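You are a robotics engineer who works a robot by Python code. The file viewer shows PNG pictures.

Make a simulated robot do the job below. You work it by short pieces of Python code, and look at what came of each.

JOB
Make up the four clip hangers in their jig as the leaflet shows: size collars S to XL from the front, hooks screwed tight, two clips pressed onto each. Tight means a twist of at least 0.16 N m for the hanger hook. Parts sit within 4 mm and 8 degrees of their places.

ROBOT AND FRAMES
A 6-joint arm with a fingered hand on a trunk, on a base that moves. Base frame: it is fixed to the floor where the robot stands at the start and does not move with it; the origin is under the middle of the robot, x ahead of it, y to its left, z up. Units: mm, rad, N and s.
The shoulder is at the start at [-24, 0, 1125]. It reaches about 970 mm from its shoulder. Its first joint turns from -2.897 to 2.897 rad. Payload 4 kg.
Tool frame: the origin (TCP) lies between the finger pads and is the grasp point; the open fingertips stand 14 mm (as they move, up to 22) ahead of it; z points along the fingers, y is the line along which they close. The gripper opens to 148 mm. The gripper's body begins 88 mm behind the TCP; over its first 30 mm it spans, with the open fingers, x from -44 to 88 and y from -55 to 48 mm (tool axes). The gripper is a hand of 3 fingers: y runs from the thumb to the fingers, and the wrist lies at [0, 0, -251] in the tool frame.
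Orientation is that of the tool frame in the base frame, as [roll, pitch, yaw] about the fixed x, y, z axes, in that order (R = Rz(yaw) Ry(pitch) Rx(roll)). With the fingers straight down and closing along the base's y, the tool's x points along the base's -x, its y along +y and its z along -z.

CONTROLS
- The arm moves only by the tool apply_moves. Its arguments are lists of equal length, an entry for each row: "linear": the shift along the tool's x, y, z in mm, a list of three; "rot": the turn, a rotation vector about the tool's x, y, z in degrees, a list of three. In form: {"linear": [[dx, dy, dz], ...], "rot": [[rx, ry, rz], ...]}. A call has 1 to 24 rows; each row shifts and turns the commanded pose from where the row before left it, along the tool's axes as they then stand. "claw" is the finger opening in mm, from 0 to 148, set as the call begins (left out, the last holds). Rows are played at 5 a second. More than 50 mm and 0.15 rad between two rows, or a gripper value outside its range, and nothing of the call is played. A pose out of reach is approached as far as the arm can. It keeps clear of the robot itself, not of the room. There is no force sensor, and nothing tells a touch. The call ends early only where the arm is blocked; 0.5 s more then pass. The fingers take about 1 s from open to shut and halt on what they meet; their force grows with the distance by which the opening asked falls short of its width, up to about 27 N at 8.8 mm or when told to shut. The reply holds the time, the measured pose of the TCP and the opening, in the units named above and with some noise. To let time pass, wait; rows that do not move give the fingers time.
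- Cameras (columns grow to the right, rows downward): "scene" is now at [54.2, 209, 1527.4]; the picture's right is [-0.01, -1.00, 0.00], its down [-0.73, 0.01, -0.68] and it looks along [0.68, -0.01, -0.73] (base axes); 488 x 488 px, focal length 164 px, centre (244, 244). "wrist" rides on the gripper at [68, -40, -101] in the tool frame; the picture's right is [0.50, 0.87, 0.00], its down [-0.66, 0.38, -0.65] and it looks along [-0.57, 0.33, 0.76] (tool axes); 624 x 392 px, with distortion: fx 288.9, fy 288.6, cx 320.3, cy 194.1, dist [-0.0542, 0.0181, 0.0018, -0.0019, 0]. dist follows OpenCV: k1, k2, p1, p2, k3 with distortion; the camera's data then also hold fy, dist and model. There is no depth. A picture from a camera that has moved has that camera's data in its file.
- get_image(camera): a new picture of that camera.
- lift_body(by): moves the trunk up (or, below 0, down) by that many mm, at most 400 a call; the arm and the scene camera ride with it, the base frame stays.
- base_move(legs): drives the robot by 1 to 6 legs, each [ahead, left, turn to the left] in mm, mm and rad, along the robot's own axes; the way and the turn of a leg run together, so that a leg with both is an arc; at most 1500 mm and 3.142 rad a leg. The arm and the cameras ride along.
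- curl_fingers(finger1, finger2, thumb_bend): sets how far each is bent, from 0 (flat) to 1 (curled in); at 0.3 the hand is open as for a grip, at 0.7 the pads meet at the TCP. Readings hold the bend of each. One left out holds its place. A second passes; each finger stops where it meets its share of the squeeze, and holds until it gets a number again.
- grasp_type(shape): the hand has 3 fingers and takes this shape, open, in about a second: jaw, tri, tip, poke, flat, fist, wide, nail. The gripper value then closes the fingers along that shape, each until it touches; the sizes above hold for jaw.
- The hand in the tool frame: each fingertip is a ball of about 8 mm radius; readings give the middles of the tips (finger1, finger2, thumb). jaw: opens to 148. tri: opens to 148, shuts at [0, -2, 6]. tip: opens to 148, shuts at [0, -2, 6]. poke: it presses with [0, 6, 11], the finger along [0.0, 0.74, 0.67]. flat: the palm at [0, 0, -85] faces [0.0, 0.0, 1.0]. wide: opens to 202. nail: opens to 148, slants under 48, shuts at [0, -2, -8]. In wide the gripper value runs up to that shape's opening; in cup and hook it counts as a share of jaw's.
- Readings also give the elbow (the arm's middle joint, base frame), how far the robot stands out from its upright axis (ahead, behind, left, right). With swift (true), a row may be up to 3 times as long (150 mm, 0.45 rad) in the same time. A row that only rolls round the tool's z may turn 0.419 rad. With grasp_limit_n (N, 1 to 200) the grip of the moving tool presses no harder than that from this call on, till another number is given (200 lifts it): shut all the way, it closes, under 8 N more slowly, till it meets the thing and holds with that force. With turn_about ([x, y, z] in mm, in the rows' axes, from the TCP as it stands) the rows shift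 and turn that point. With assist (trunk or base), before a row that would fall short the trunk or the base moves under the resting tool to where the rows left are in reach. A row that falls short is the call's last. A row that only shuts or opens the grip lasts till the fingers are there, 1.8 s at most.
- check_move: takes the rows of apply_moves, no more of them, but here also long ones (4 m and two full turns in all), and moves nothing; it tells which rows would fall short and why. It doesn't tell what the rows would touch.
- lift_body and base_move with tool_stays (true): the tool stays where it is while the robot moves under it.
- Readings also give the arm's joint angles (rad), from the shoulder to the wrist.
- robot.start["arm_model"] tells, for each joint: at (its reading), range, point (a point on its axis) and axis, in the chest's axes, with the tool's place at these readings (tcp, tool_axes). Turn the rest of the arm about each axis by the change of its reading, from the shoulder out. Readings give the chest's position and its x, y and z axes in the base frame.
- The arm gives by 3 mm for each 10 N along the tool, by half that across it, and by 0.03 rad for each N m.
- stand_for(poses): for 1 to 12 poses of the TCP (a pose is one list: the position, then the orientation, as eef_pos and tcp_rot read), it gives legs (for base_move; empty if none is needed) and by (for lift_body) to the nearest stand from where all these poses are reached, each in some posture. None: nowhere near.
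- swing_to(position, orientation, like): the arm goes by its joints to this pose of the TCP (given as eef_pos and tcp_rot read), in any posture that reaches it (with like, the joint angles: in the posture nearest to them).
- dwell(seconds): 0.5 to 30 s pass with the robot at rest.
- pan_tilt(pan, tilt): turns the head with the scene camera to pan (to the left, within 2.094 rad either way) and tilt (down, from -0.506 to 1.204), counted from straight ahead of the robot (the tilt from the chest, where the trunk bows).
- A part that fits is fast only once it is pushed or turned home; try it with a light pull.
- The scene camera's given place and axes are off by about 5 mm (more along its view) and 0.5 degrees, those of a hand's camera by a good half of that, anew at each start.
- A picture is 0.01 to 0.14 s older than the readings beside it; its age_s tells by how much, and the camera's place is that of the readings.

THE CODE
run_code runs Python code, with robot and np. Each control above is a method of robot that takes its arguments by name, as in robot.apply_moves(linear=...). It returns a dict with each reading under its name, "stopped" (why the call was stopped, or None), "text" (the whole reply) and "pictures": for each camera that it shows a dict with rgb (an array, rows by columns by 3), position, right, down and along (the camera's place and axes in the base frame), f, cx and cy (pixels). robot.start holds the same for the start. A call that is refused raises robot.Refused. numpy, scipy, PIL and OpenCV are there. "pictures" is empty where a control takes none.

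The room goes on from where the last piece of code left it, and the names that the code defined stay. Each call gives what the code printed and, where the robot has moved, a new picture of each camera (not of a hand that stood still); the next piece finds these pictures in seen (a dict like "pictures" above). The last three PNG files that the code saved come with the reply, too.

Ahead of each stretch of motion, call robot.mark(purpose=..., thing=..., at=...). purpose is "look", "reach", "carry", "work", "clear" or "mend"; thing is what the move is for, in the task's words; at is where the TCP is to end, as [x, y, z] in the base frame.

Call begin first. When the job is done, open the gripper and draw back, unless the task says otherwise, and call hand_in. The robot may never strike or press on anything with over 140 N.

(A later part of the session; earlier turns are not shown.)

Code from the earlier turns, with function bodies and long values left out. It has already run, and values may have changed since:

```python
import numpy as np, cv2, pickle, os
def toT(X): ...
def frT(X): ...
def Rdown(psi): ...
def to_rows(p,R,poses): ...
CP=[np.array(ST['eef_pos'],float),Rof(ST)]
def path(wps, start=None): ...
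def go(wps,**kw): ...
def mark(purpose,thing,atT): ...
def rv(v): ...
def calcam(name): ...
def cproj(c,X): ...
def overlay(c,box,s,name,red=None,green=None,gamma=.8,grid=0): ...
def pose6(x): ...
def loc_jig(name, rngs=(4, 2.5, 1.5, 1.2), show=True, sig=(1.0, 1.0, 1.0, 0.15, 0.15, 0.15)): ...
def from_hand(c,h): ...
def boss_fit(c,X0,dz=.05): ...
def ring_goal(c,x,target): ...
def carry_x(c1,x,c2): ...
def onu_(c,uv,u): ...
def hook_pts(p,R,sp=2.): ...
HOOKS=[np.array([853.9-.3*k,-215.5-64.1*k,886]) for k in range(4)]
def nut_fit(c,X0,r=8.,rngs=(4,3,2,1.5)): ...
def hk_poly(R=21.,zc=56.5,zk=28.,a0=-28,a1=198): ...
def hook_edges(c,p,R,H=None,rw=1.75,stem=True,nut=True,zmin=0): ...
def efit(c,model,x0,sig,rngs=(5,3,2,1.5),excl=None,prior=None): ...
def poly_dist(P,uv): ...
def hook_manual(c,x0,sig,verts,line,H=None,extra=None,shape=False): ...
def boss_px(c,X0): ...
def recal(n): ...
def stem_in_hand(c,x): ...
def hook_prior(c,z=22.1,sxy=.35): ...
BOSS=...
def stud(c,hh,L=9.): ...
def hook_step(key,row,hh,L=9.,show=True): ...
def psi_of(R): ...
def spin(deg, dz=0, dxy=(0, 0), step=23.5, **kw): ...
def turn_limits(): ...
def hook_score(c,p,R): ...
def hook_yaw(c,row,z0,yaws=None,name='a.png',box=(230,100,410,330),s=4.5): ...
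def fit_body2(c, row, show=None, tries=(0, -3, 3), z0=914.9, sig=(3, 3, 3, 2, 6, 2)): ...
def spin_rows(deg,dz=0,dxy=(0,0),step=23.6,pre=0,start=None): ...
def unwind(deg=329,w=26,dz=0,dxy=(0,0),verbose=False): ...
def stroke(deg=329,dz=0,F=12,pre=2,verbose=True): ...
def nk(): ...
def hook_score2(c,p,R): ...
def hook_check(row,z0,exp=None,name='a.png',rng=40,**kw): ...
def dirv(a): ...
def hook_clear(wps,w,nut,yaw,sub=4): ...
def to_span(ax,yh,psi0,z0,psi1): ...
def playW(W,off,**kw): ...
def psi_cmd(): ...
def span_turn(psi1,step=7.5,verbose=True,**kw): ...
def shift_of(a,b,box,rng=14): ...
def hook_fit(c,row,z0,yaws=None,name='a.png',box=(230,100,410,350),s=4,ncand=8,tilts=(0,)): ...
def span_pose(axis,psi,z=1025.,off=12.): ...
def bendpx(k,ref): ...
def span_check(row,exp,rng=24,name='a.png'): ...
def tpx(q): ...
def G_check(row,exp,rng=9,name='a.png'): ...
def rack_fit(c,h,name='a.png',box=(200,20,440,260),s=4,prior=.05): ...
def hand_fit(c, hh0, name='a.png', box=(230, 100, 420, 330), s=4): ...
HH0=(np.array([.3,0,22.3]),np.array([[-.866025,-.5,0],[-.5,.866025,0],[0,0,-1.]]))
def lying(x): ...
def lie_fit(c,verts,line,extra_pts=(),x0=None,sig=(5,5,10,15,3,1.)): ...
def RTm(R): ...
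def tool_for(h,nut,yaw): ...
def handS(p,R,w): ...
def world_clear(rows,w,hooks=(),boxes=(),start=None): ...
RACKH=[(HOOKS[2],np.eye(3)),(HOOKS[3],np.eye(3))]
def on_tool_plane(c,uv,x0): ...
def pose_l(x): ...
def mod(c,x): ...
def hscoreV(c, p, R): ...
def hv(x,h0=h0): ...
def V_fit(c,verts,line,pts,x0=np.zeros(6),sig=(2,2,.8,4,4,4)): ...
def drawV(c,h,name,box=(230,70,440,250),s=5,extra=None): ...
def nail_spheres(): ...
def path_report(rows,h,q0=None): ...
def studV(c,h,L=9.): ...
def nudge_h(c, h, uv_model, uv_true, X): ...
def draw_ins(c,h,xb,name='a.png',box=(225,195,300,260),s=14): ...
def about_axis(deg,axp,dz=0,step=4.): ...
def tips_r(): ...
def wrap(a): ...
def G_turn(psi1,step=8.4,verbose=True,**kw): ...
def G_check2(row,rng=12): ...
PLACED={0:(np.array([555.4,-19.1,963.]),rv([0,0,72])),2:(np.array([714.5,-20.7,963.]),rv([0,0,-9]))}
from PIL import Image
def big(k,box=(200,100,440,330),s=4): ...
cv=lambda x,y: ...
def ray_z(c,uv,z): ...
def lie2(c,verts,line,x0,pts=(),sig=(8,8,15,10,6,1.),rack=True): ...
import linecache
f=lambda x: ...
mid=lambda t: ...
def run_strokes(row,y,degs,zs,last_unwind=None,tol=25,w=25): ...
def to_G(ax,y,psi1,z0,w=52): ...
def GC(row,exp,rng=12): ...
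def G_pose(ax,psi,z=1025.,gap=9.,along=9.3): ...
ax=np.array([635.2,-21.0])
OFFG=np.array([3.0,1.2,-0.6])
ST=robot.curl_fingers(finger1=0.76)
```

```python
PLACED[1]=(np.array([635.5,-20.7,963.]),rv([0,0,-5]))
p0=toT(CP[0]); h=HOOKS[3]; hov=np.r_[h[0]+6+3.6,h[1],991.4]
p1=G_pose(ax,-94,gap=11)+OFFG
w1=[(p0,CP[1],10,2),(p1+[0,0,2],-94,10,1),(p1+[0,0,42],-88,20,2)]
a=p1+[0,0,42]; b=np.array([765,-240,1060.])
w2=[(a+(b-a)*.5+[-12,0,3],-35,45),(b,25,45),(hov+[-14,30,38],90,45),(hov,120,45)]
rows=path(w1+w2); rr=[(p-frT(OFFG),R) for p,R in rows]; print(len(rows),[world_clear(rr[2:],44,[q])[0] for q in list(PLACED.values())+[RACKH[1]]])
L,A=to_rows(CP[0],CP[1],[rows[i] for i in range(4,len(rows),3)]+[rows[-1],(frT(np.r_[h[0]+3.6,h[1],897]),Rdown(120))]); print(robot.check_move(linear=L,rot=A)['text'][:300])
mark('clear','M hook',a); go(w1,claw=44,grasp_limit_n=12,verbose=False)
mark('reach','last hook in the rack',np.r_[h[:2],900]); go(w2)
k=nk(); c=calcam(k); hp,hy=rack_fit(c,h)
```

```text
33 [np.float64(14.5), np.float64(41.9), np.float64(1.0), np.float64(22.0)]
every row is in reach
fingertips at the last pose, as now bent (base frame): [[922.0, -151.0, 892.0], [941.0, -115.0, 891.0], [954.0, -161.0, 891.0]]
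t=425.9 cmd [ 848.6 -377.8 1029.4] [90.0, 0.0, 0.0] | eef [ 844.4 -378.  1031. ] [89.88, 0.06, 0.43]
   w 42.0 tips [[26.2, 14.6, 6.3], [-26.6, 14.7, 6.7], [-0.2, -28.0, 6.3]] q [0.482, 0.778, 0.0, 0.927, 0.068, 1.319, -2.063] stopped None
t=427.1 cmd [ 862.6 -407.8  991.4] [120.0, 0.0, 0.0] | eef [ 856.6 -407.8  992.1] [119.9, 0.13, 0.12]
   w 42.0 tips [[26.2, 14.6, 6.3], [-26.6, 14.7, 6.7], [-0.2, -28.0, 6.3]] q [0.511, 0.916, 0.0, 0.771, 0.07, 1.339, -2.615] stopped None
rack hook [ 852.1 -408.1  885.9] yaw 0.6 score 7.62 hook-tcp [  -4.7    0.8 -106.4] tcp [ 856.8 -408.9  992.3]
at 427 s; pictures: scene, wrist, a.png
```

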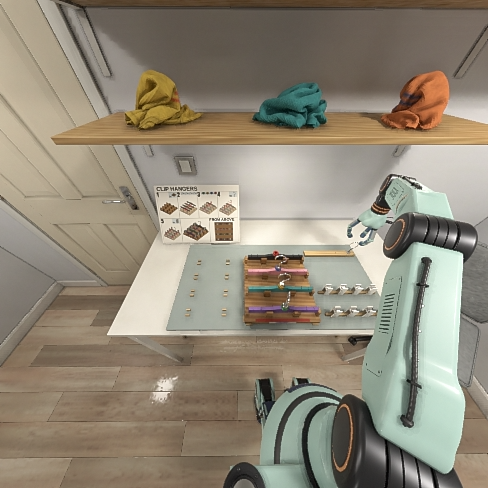

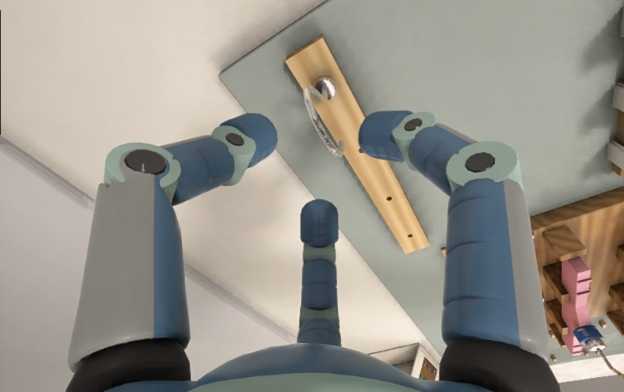

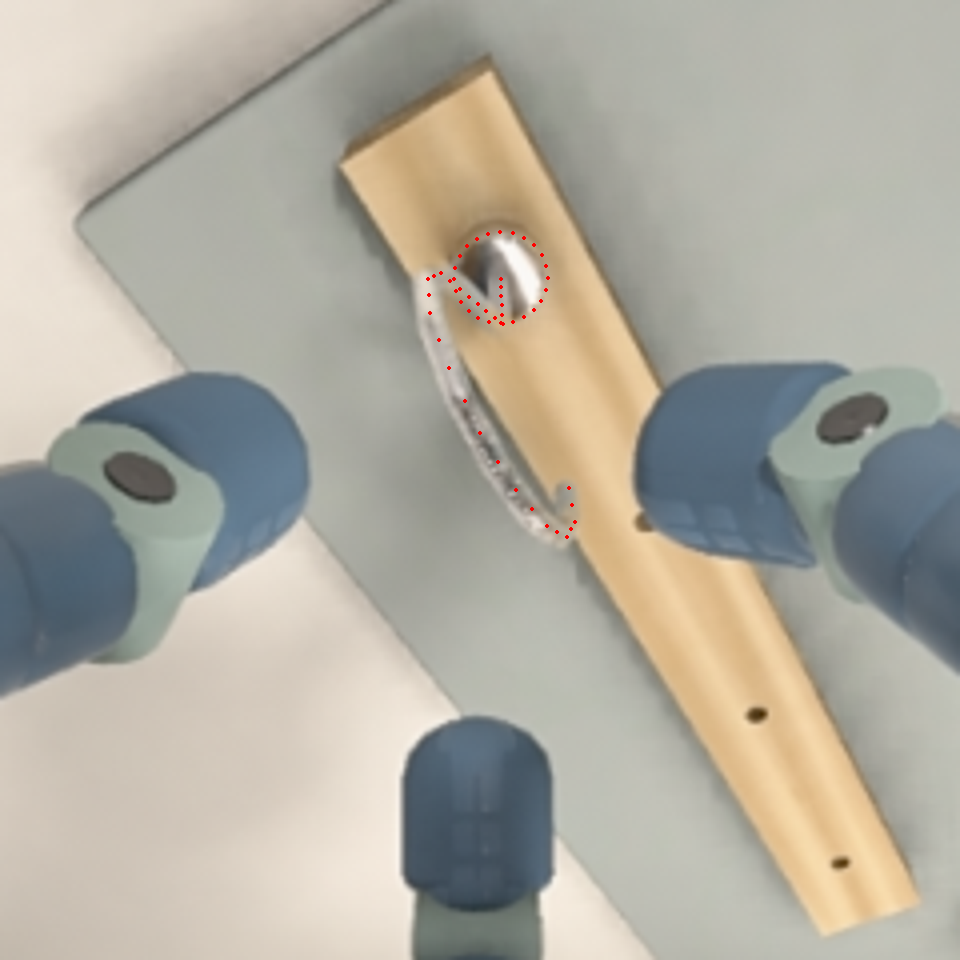

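```python
p0=toT(CP[0]); tgt=np.r_[p0[0]-4.1,p0[1]-.1,899.9]
go([(np.r_[p0[0],tgt[1],935],120,30),(np.r_[tgt[0]+1,tgt[1],916],120,20)],verbose=False)
go([(tgt+[0,0,4],120,6),(tgt,120,2)],claw=26)
k=nk(); c=calcam(k); hp,hy=rack_fit(c,h,box=(230,110,430,350)); print(tips_r())
```

```text
t=429.3 cmd [ 858.5 -407.9  899.9] [120.0, 0.0, 0.0] | eef [ 852.4 -409.   901.8] [119.73, 0.29, 0.06]
   w 25.0 tips [[18.4, 10.7, 6.1], [-17.9, 10.9, 6.2], [0.4, -21.1, 6.6]] q [0.504, 0.988, 0.0, 0.89, 0.073, 1.143, -2.621] stopped None
rack hook [ 852.9 -409.8  885.8] yaw -3.5 score 8.32 hook-tcp [ -0.3  -0.7 -14.9] tcp [ 853.2 -409.1  900.7]
[21.3 21.  21.1]
at 429 s; pictures: scene, wrist, a.png
```

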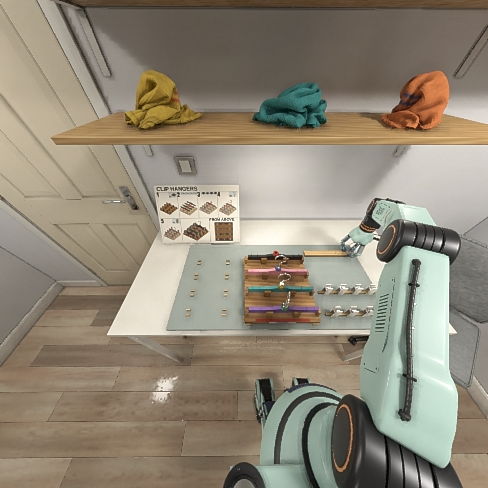

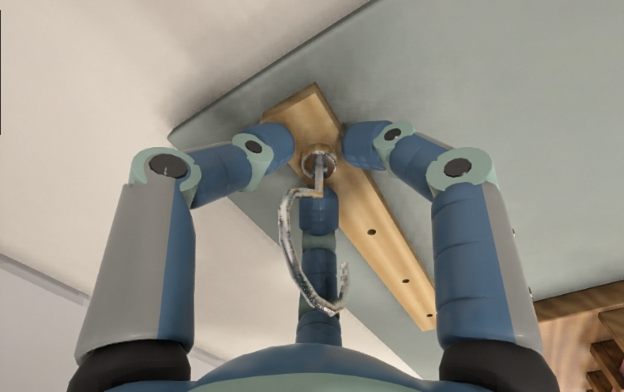

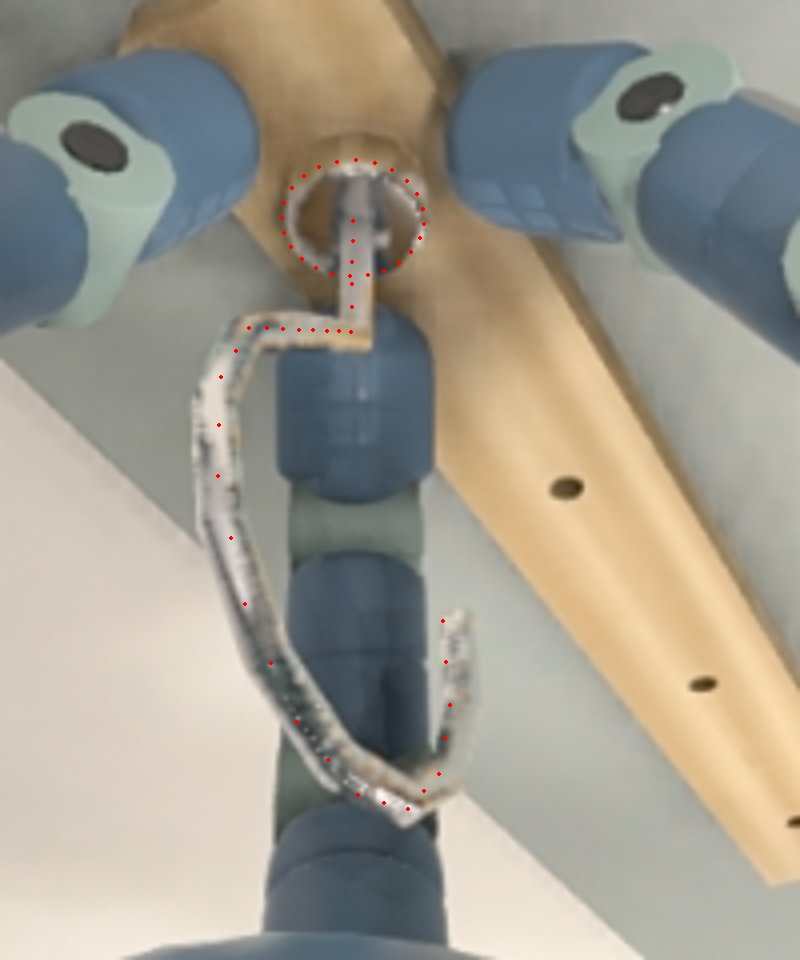

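```python
kA=k; t2=toT(CP[0])+[0,-.3,-1.5]
go([(t2,120,10,1)],verbose=False)
go([(t2,120,10,4)],claw=0,grasp_limit_n=10); r0=tips_r(); print(r0)
kB=nk(); c=calcam(kB); hp,hy=rack_fit(c,h,box=(230,110,430,350))
if r0.min()>12 and r0.max()<16.5:
    go([(t2+[0,0,7.5],120,2.5)]); kC=nk(); print(tips_r(),shift_of(kB,kC,(275,185,350,325),8),shift_of(kB,kC,(305,150,335,195),8))
    Image.fromarray(np.hstack([big(q,(240,100,410,335),3) for q in (kA,kB,kC)])).save('b.png')
```

```text
t=430.7 cmd [ 858.5 -408.2  898.4] [120.0, 0.0, 0.0] | eef [ 852.6 -408.6  901.6] [119.62, 0.09, -0.05]
   w 13.0 tips [[12.7, 7.9, 6.2], [-12.1, 6.8, 4.8], [-0.1, -13.1, 4.8]] q [0.504, 0.99, 0.0, 0.892, 0.073, 1.143, -2.62] stopped None
[15.  13.9 13.1]
rack hook [ 848.7 -407.5  886.1] yaw 0.8 score 5.87 hook-tcp [ -4.    1.2 -14.8] tcp [ 852.7 -408.7  900.9]
t=431.8 cmd [ 858.5 -408.2  905.9] [120.0, 0.0, 0.0] | eef [ 854.3 -408.7  906.4] [119.62, 0.09, -0.05]
   w 11.1 tips [[11.2, 6.8, 5.1], [-10.6, 5.8, 4.6], [-0.4, -10.9, 3.7]] q [0.504, 0.984, 0.0, 0.885, 0.073, 1.154, -2.62] stopped None
[13.1 12.1 10.9] (array([-0.9,  3.4]), 0.85) (array([-0.3, -2.6]), 0.8)
at 432 s; pictures: scene, wrist, a.png, b.png
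```

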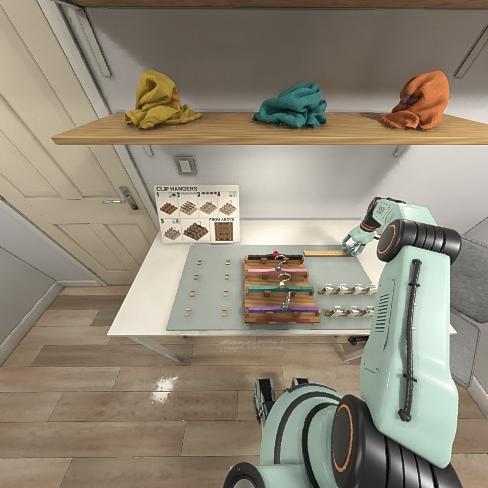

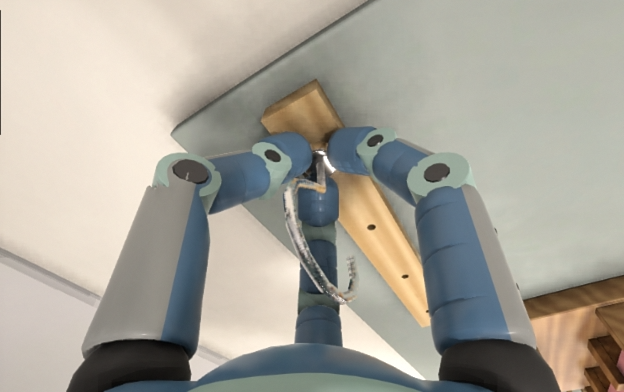

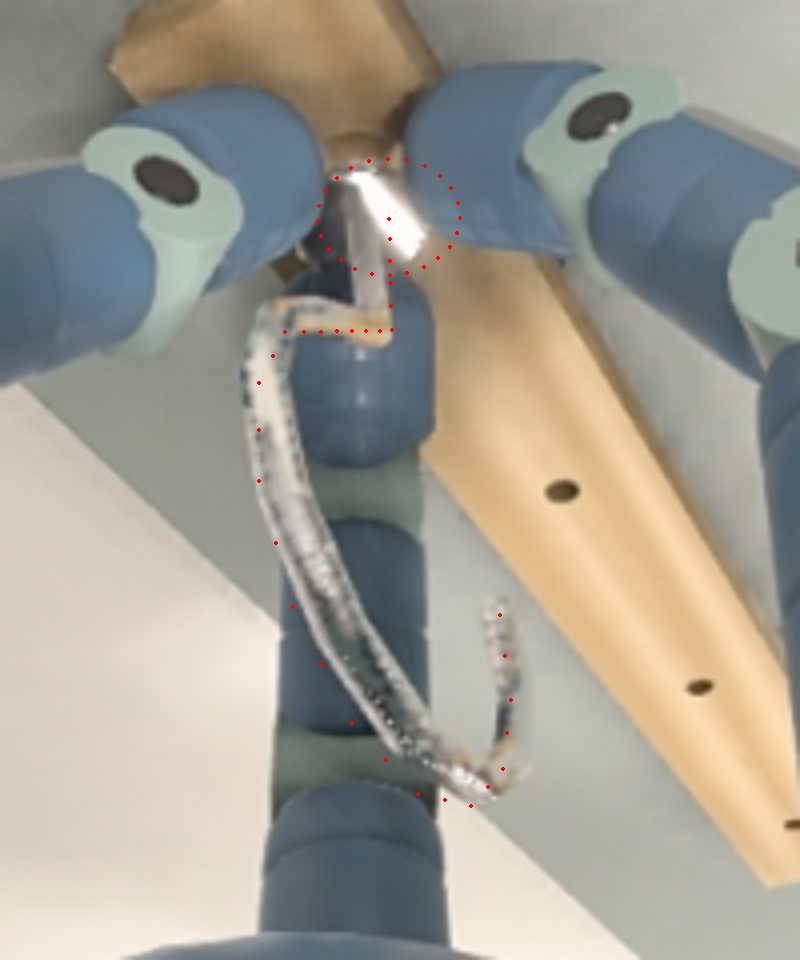

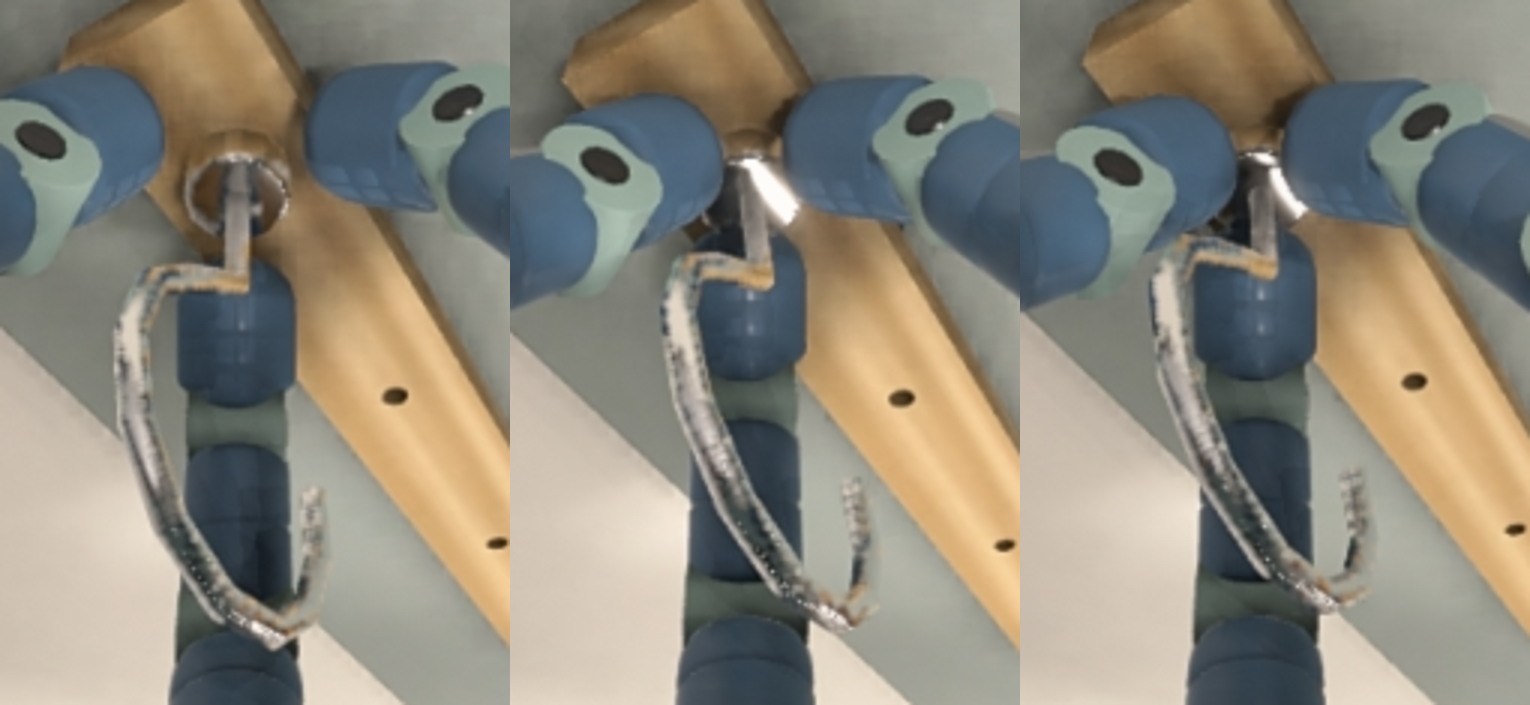

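```python
mark('mend','take the last hook on its stem',np.r_[h[:2],909.5])
t2=toT(CP[0])
go([(t2+[0,0,-2],120,10,1)],verbose=False)
go([(t2+[0,0,-2],120,10,2),(t2+[-.6,0,3.2],120,2.6)],claw=22,grasp_limit_n=6)
k=nk(); c=calcam(k); hp,hy=rack_fit(c,h,box=(230,110,430,350)); print(tips_r())
Image.fromarray(np.hstack([big(q,(240,100,410,335),4) for q in ('W51',k)])).save('b.png')
```

```text
t=434.4 cmd [ 857.9 -408.2  909.1] [120.0, 0.0, 0.0] | eef [ 852.7 -408.8  909.4] [119.67, 0.32, 0.14]
   w 22.2 tips [[17.2, 9.9, 5.7], [-16.3, 11.0, 5.8], [0.0, -19.8, 5.4]] q [0.506, 0.976, 0.0, 0.895, 0.073, 1.152, -2.621] stopped None
rack hook [ 853.2 -409.2  885.7] yaw -0.3 score 8.71 hook-tcp [  0.5  -1.2 -22.7] tcp [ 852.7 -408.   908.4]
[19.8 19.7 19.8]
at 434 s; pictures: scene, wrist, a.png, b.png
```

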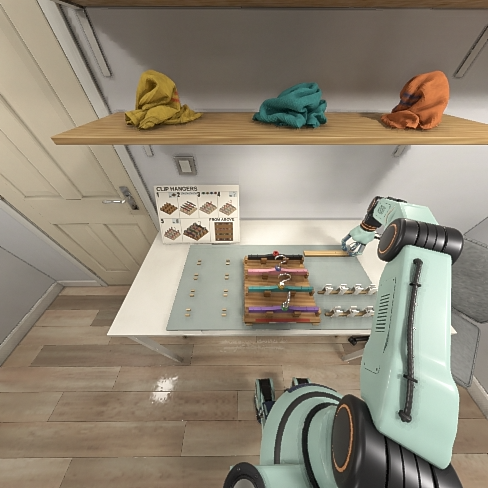

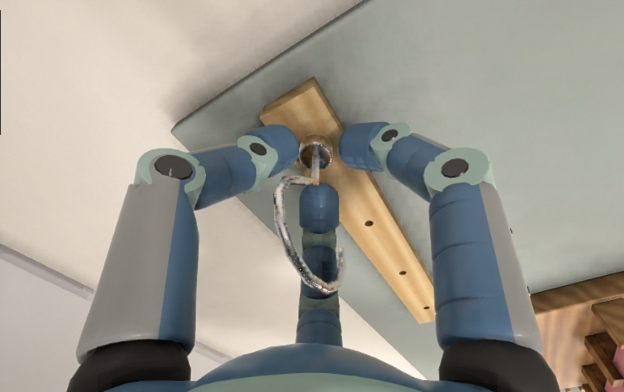

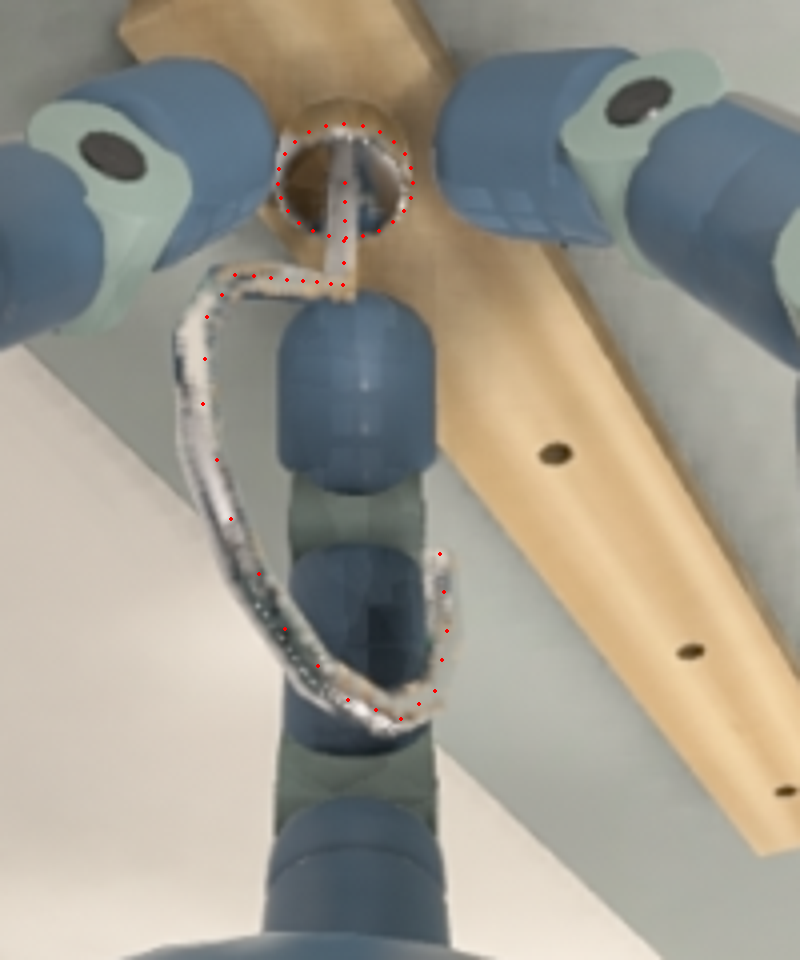

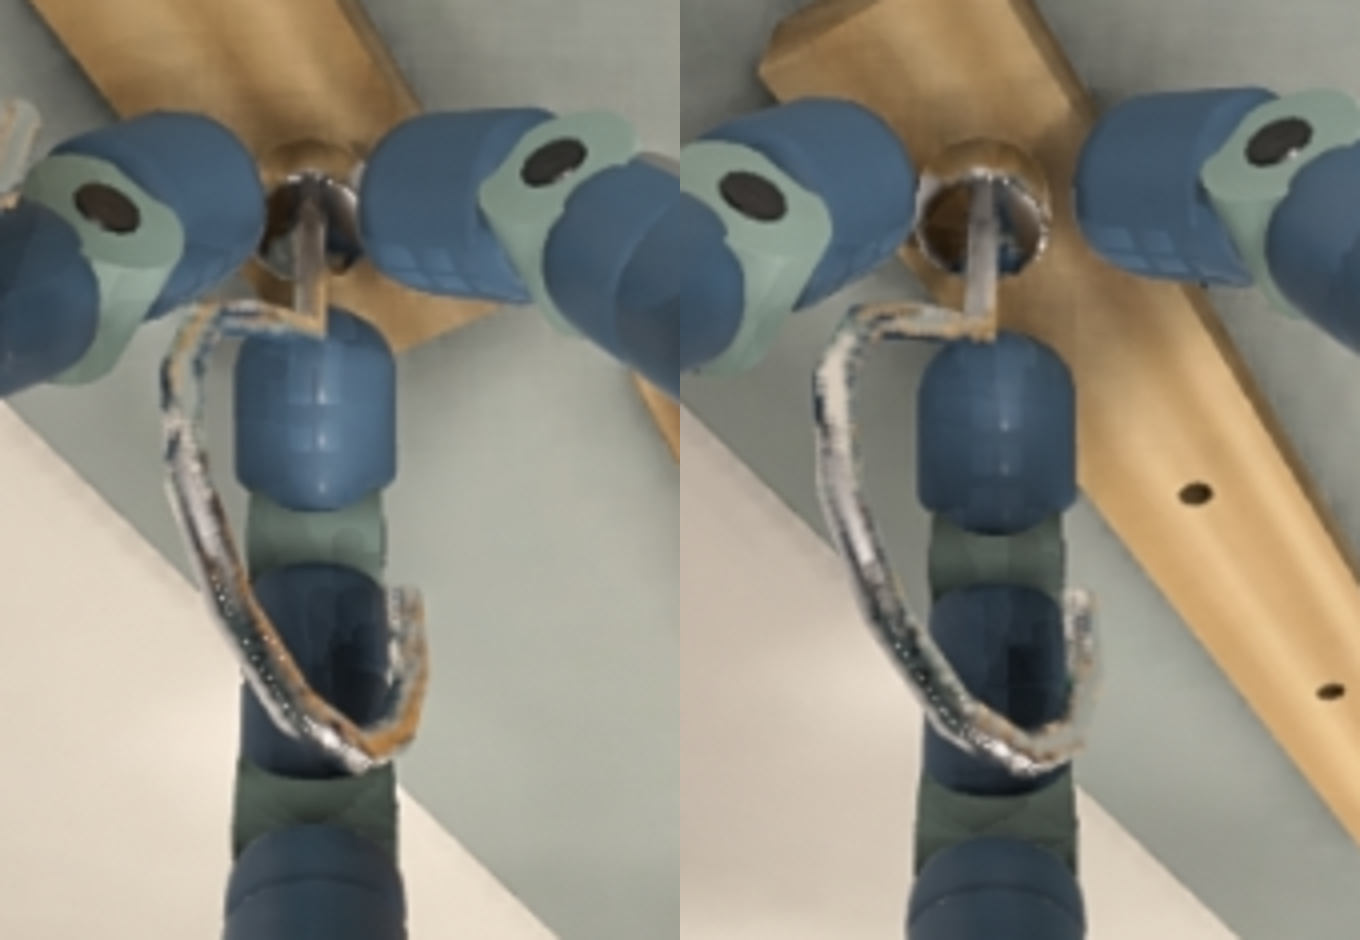

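```python
t2=toT(CP[0])+[1.3,-.7,.3]
go([(t2,120,10,1)])
k=nk(); c=calcam(k); print(c['tp'],shift_of('W51',k,(310,148,328,186),6),shift_of('W51',k,(278,205,350,295),6))
Image.fromarray(np.hstack([big(q,(270,120,370,220),7) for q in ('W51',k)])).save('b.png')
```

```text
t=435.0 cmd [ 859.2 -408.9  909.4] [120.0, 0.0, 0.0] | eef [ 853.9 -410.   909.5] [119.67, 0.37, 0.04]
   w 22.2 tips [[17.2, 9.9, 5.7], [-16.3, 11.0, 5.8], [0.0, -19.8, 5.4]] q [0.506, 0.981, 0.0, 0.883, 0.073, 1.161, -2.621] stopped None
[ 854.3 -410.   909.6] (array([ 1. , -0.4]), 0.77) (array([ 0.2, -0.4]), 0.9)
at 435 s; pictures: scene, wrist, b.png
```

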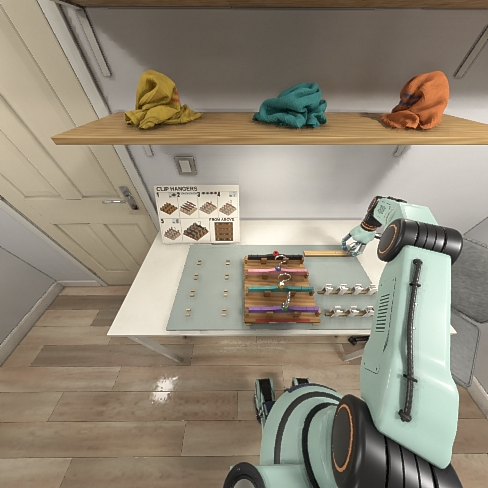

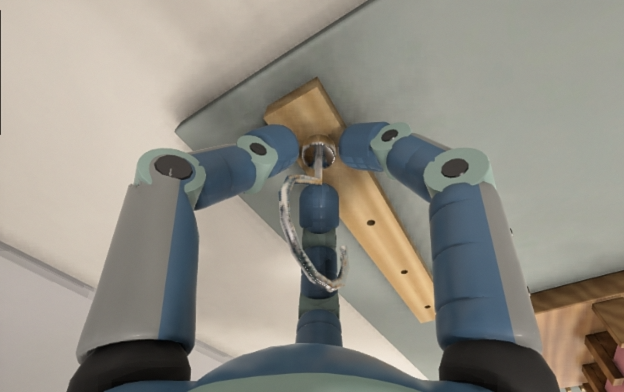

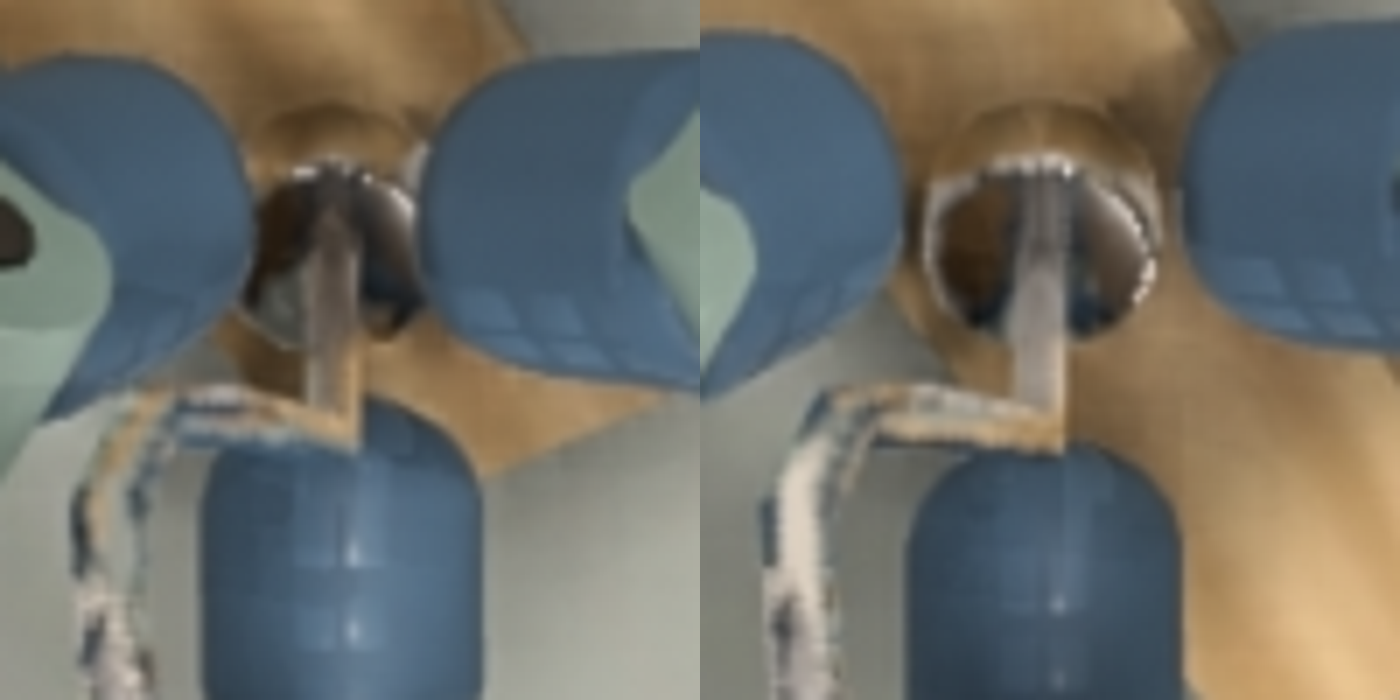

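```python
go([(t2,120,10,8)],claw=0,grasp_limit_n=7); print(tips_r(),ST['bend'])
k=nk(); c=calcam(k); hh=hand_fit(c,HH0)
Image.fromarray(np.hstack([big(q,(240,100,410,335),4) for q in ('W52',k)])).save('b.png')
```

```text
t=437.7 cmd [ 859.2 -408.9  909.4] [120.0, 0.0, 0.0] | eef [ 854.1 -409.6  909.5] [119.67, 0.32, 0.14]
   w 0.1 tips [[7.5, 4.1, 6.5], [-5.5, 4.4, 6.5], [-0.1, -6.9, 6.1]] q [0.506, 0.981, 0.0, 0.883, 0.075, 1.161, -2.621] stopped None
[8.5 7.  6.9] [0.7, 0.7, 0.7]
in hand [0.3, -0.13, 22.8, -1.68, -3.24, 4.23] nut [-0.7  0.3 22.8] score 9.04
at 438 s; pictures: scene, wrist, a.png, b.png
```

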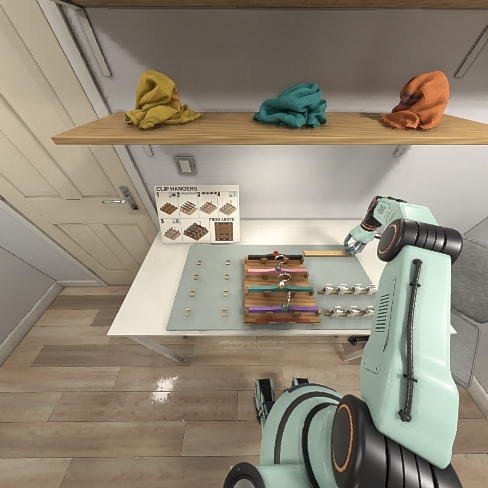

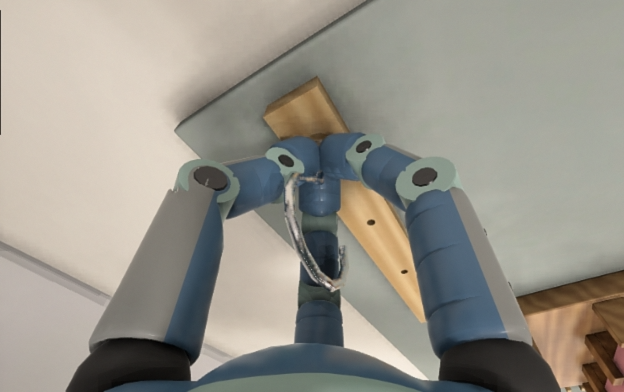

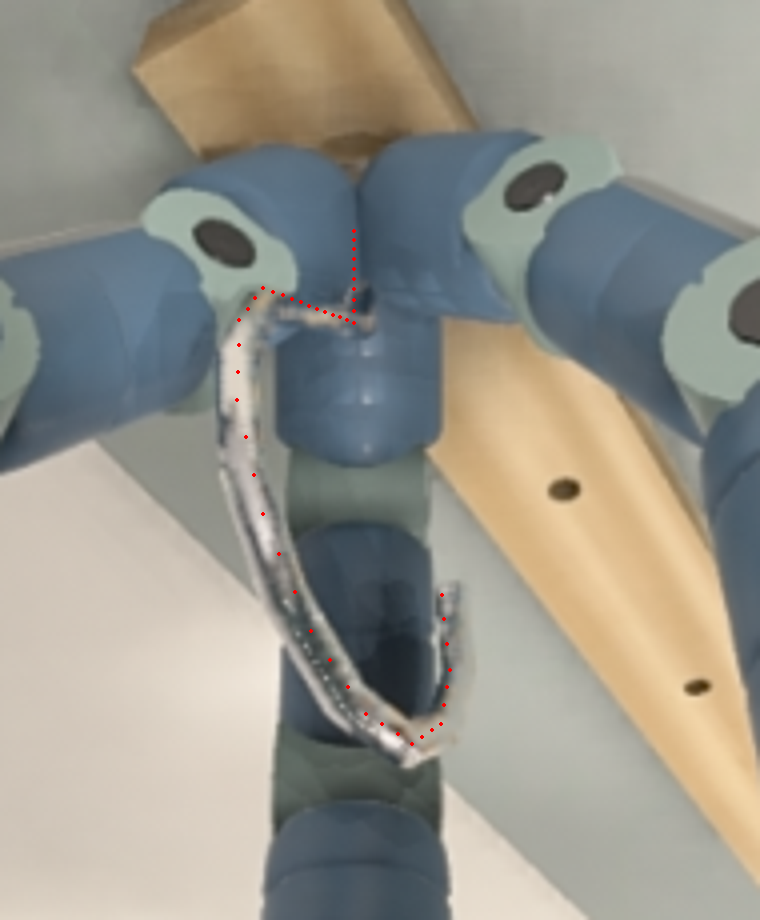

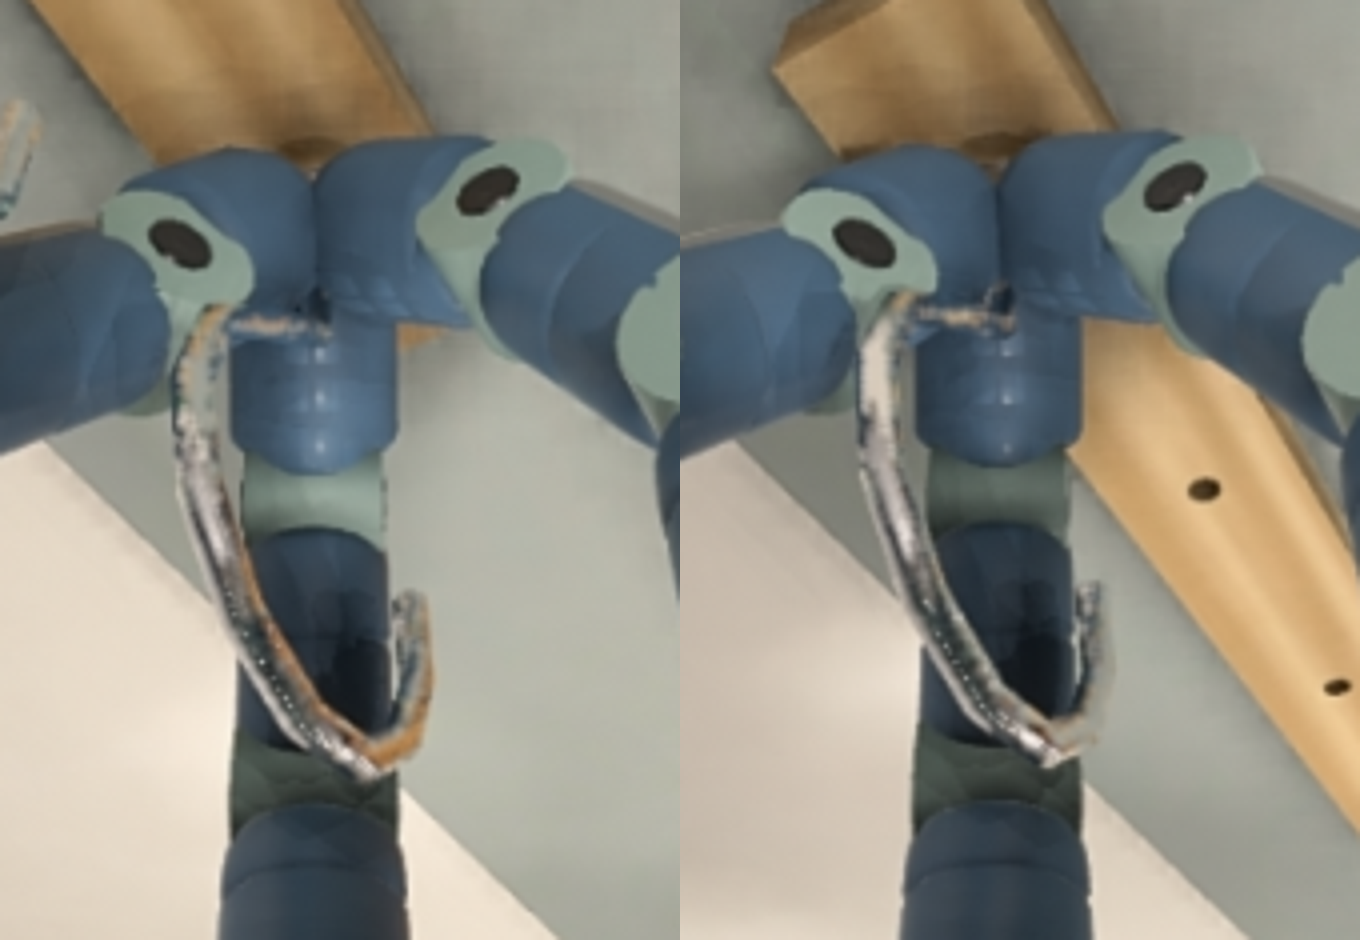

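```python
kA=k; mark('carry','last hook to the XL hanger',np.r_[BOSS[3][:2],992])
go([(t2,120,10,1),(t2+[0,0,12],120,4),(t2+[0,0,30],120,9)],claw=0,grasp_limit_n=12); print(tips_r())
k=nk(); c=calcam(k); hh=hand_fit(c,HH0); print(shift_of(kA,k,(278,185,350,295),6))
Image.fromarray(np.hstack([big(q,(240,100,410,335),3) for q in ('W53',kA,k)])).save('b.png')
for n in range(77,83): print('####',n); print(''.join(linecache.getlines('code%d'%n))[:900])
```

```text
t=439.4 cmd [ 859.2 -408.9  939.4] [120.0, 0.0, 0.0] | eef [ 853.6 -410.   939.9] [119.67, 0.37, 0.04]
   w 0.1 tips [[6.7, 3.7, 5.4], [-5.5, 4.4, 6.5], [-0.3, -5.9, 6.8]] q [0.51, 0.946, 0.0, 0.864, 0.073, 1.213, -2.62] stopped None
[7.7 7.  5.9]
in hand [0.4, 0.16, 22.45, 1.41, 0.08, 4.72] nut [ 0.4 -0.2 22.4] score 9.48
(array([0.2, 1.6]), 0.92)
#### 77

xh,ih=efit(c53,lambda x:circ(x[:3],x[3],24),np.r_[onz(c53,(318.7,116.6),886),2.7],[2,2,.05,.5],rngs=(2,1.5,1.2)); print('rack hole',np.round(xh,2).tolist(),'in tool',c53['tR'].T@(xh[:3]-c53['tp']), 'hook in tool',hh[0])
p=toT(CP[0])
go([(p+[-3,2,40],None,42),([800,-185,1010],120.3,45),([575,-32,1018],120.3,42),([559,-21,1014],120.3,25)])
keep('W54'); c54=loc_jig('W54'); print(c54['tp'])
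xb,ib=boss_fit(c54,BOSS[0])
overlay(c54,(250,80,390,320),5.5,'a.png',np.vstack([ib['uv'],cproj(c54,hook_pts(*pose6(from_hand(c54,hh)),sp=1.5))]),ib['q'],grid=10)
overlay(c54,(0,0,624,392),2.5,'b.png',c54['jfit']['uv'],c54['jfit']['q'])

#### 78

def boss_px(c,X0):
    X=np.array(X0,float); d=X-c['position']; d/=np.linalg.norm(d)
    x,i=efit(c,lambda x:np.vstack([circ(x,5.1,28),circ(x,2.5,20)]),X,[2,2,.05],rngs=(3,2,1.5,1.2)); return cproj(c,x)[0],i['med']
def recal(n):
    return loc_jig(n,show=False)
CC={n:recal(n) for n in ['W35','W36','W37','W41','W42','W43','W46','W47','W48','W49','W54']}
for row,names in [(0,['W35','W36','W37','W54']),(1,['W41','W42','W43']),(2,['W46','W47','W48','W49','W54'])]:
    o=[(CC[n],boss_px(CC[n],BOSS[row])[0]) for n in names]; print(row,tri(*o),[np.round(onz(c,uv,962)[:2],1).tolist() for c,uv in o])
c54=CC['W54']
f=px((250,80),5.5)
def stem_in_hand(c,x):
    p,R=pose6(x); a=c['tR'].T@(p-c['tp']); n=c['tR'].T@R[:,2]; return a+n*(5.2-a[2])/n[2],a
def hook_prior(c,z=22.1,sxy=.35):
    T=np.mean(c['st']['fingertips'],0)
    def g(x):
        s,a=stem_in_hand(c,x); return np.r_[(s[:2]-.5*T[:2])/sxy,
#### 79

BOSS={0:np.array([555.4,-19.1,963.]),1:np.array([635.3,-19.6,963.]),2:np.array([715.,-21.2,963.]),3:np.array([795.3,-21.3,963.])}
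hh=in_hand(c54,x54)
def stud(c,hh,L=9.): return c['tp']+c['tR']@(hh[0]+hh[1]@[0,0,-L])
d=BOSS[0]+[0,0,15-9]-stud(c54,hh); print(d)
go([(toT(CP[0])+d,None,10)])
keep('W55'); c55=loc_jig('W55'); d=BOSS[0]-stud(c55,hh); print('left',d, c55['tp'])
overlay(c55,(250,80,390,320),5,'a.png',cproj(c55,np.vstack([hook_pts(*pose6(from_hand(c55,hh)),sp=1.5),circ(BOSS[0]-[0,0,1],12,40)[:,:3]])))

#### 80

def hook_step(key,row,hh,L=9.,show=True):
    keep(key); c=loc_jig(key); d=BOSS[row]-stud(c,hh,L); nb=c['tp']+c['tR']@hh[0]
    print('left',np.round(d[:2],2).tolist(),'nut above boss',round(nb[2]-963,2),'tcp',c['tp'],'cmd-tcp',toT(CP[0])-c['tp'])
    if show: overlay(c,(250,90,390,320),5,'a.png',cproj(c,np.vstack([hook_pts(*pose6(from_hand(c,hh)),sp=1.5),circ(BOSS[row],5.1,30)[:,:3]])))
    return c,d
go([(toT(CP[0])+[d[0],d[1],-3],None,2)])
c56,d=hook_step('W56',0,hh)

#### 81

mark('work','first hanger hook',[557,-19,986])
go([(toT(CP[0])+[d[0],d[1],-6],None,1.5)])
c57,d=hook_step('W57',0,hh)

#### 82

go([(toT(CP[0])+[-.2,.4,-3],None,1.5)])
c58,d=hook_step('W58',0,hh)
at 439 s; pictures: scene, wrist, a.png, b.png
```

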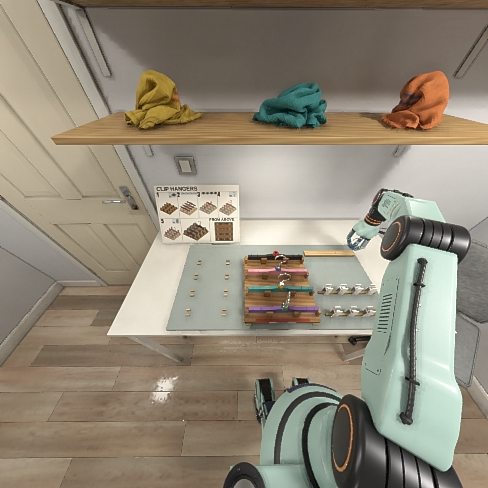

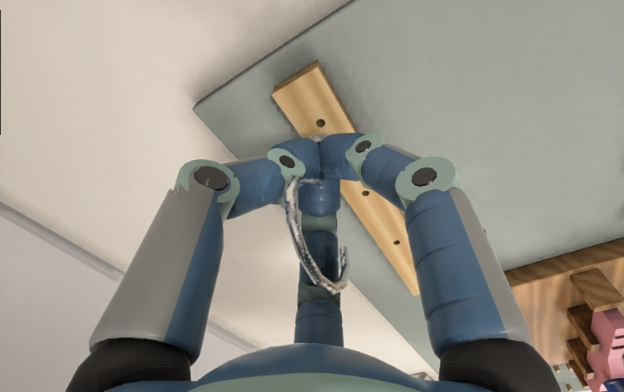

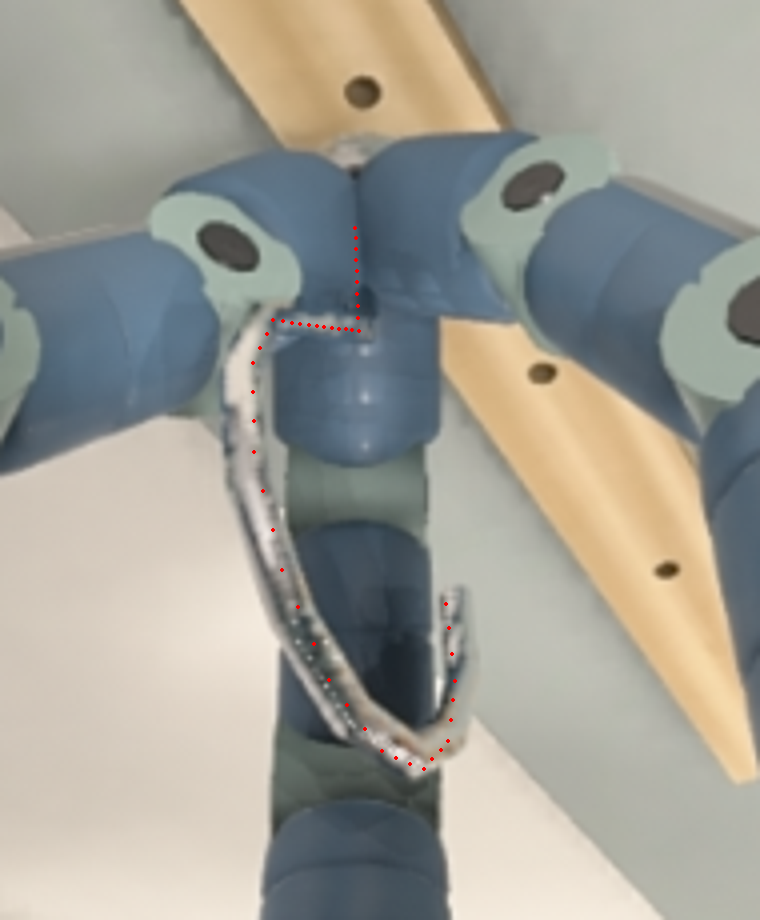

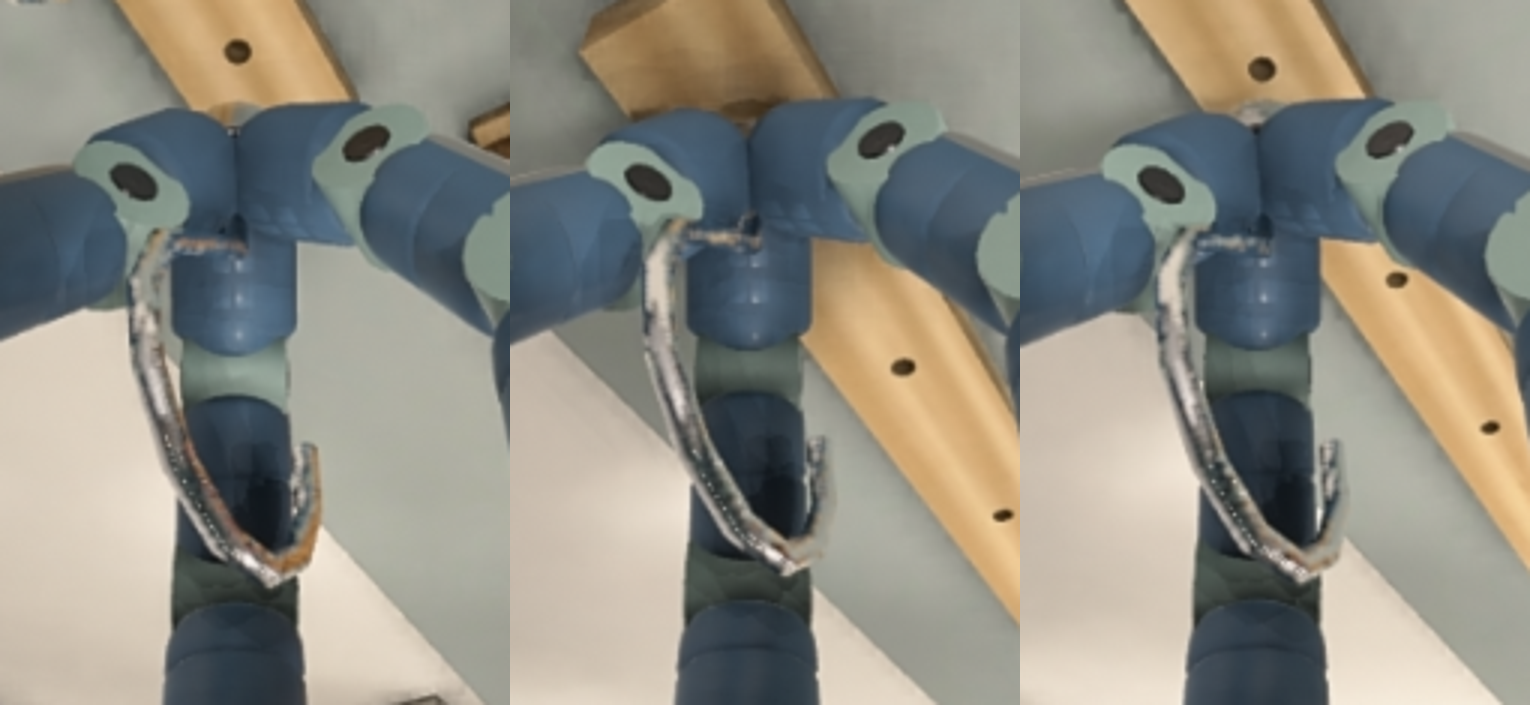

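```python
p=toT(CP[0]); OFFJ=np.array([3.4,-0.2,-1.3])
go([(p+[-8,30,36],112,45),([822,-210,1012],82,45),([801,-50,1014],54,42),(np.r_[BOSS[3][:2],1008]+OFFJ,50,20)])
k=nk(); c=loc_jig(k); print(c['tp'],toT(CP[0])-c['tp']); hh=hand_fit(c,HH0,name=None)
xb,ib=boss_fit(c,BOSS[3]); print('stud',np.round(stud(c,hh),2),'stud nominal',np.round(stud(c,HH0),2))
overlay(c,(250,80,390,320),5,'a.png',np.vstack([ib['uv'],cproj(c,hook_pts(*pose6(from_hand(c,hh)),sp=1.5))]),ib['q'])
```

```text
t=442.3 cmd [ 798.7  -21.5 1006.7] [50.0, 0.0, 0.0] | eef [ 794.9  -22.1 1007.3] [49.7, -0.24, 0.16]
   w 0.1 tips [[6.7, 3.7, 5.4], [-5.5, 4.4, 6.5], [0.6, -5.4, 5.6]] q [-0.115, 0.447, 0.0, 1.581, -0.014, 0.984, -0.745] stopped None
W173 dpose [-0.88, 0.7, 0.28, -0.07, -0.23, -0.0] [0.14, 0.12, 0.11, 0.06, 0.08, 0.02] 201 0.18
[ 794.6  -21.5 1007.2] [ 4.1  0.  -0.5]
in hand [0.35, -0.14, 22.63, 1.85, 0.22, 2.26] nut [ 0.4 -0.7 22.6] score 10.23
boss [794.16, -21.69, 963.0] [0.09, 0.06, 0.05] 0.27 40
stud [793.7 -21.9 975.6] stud nominal [794.4 -21.3 975.9]
at 442 s; pictures: scene, wrist, a.png
```

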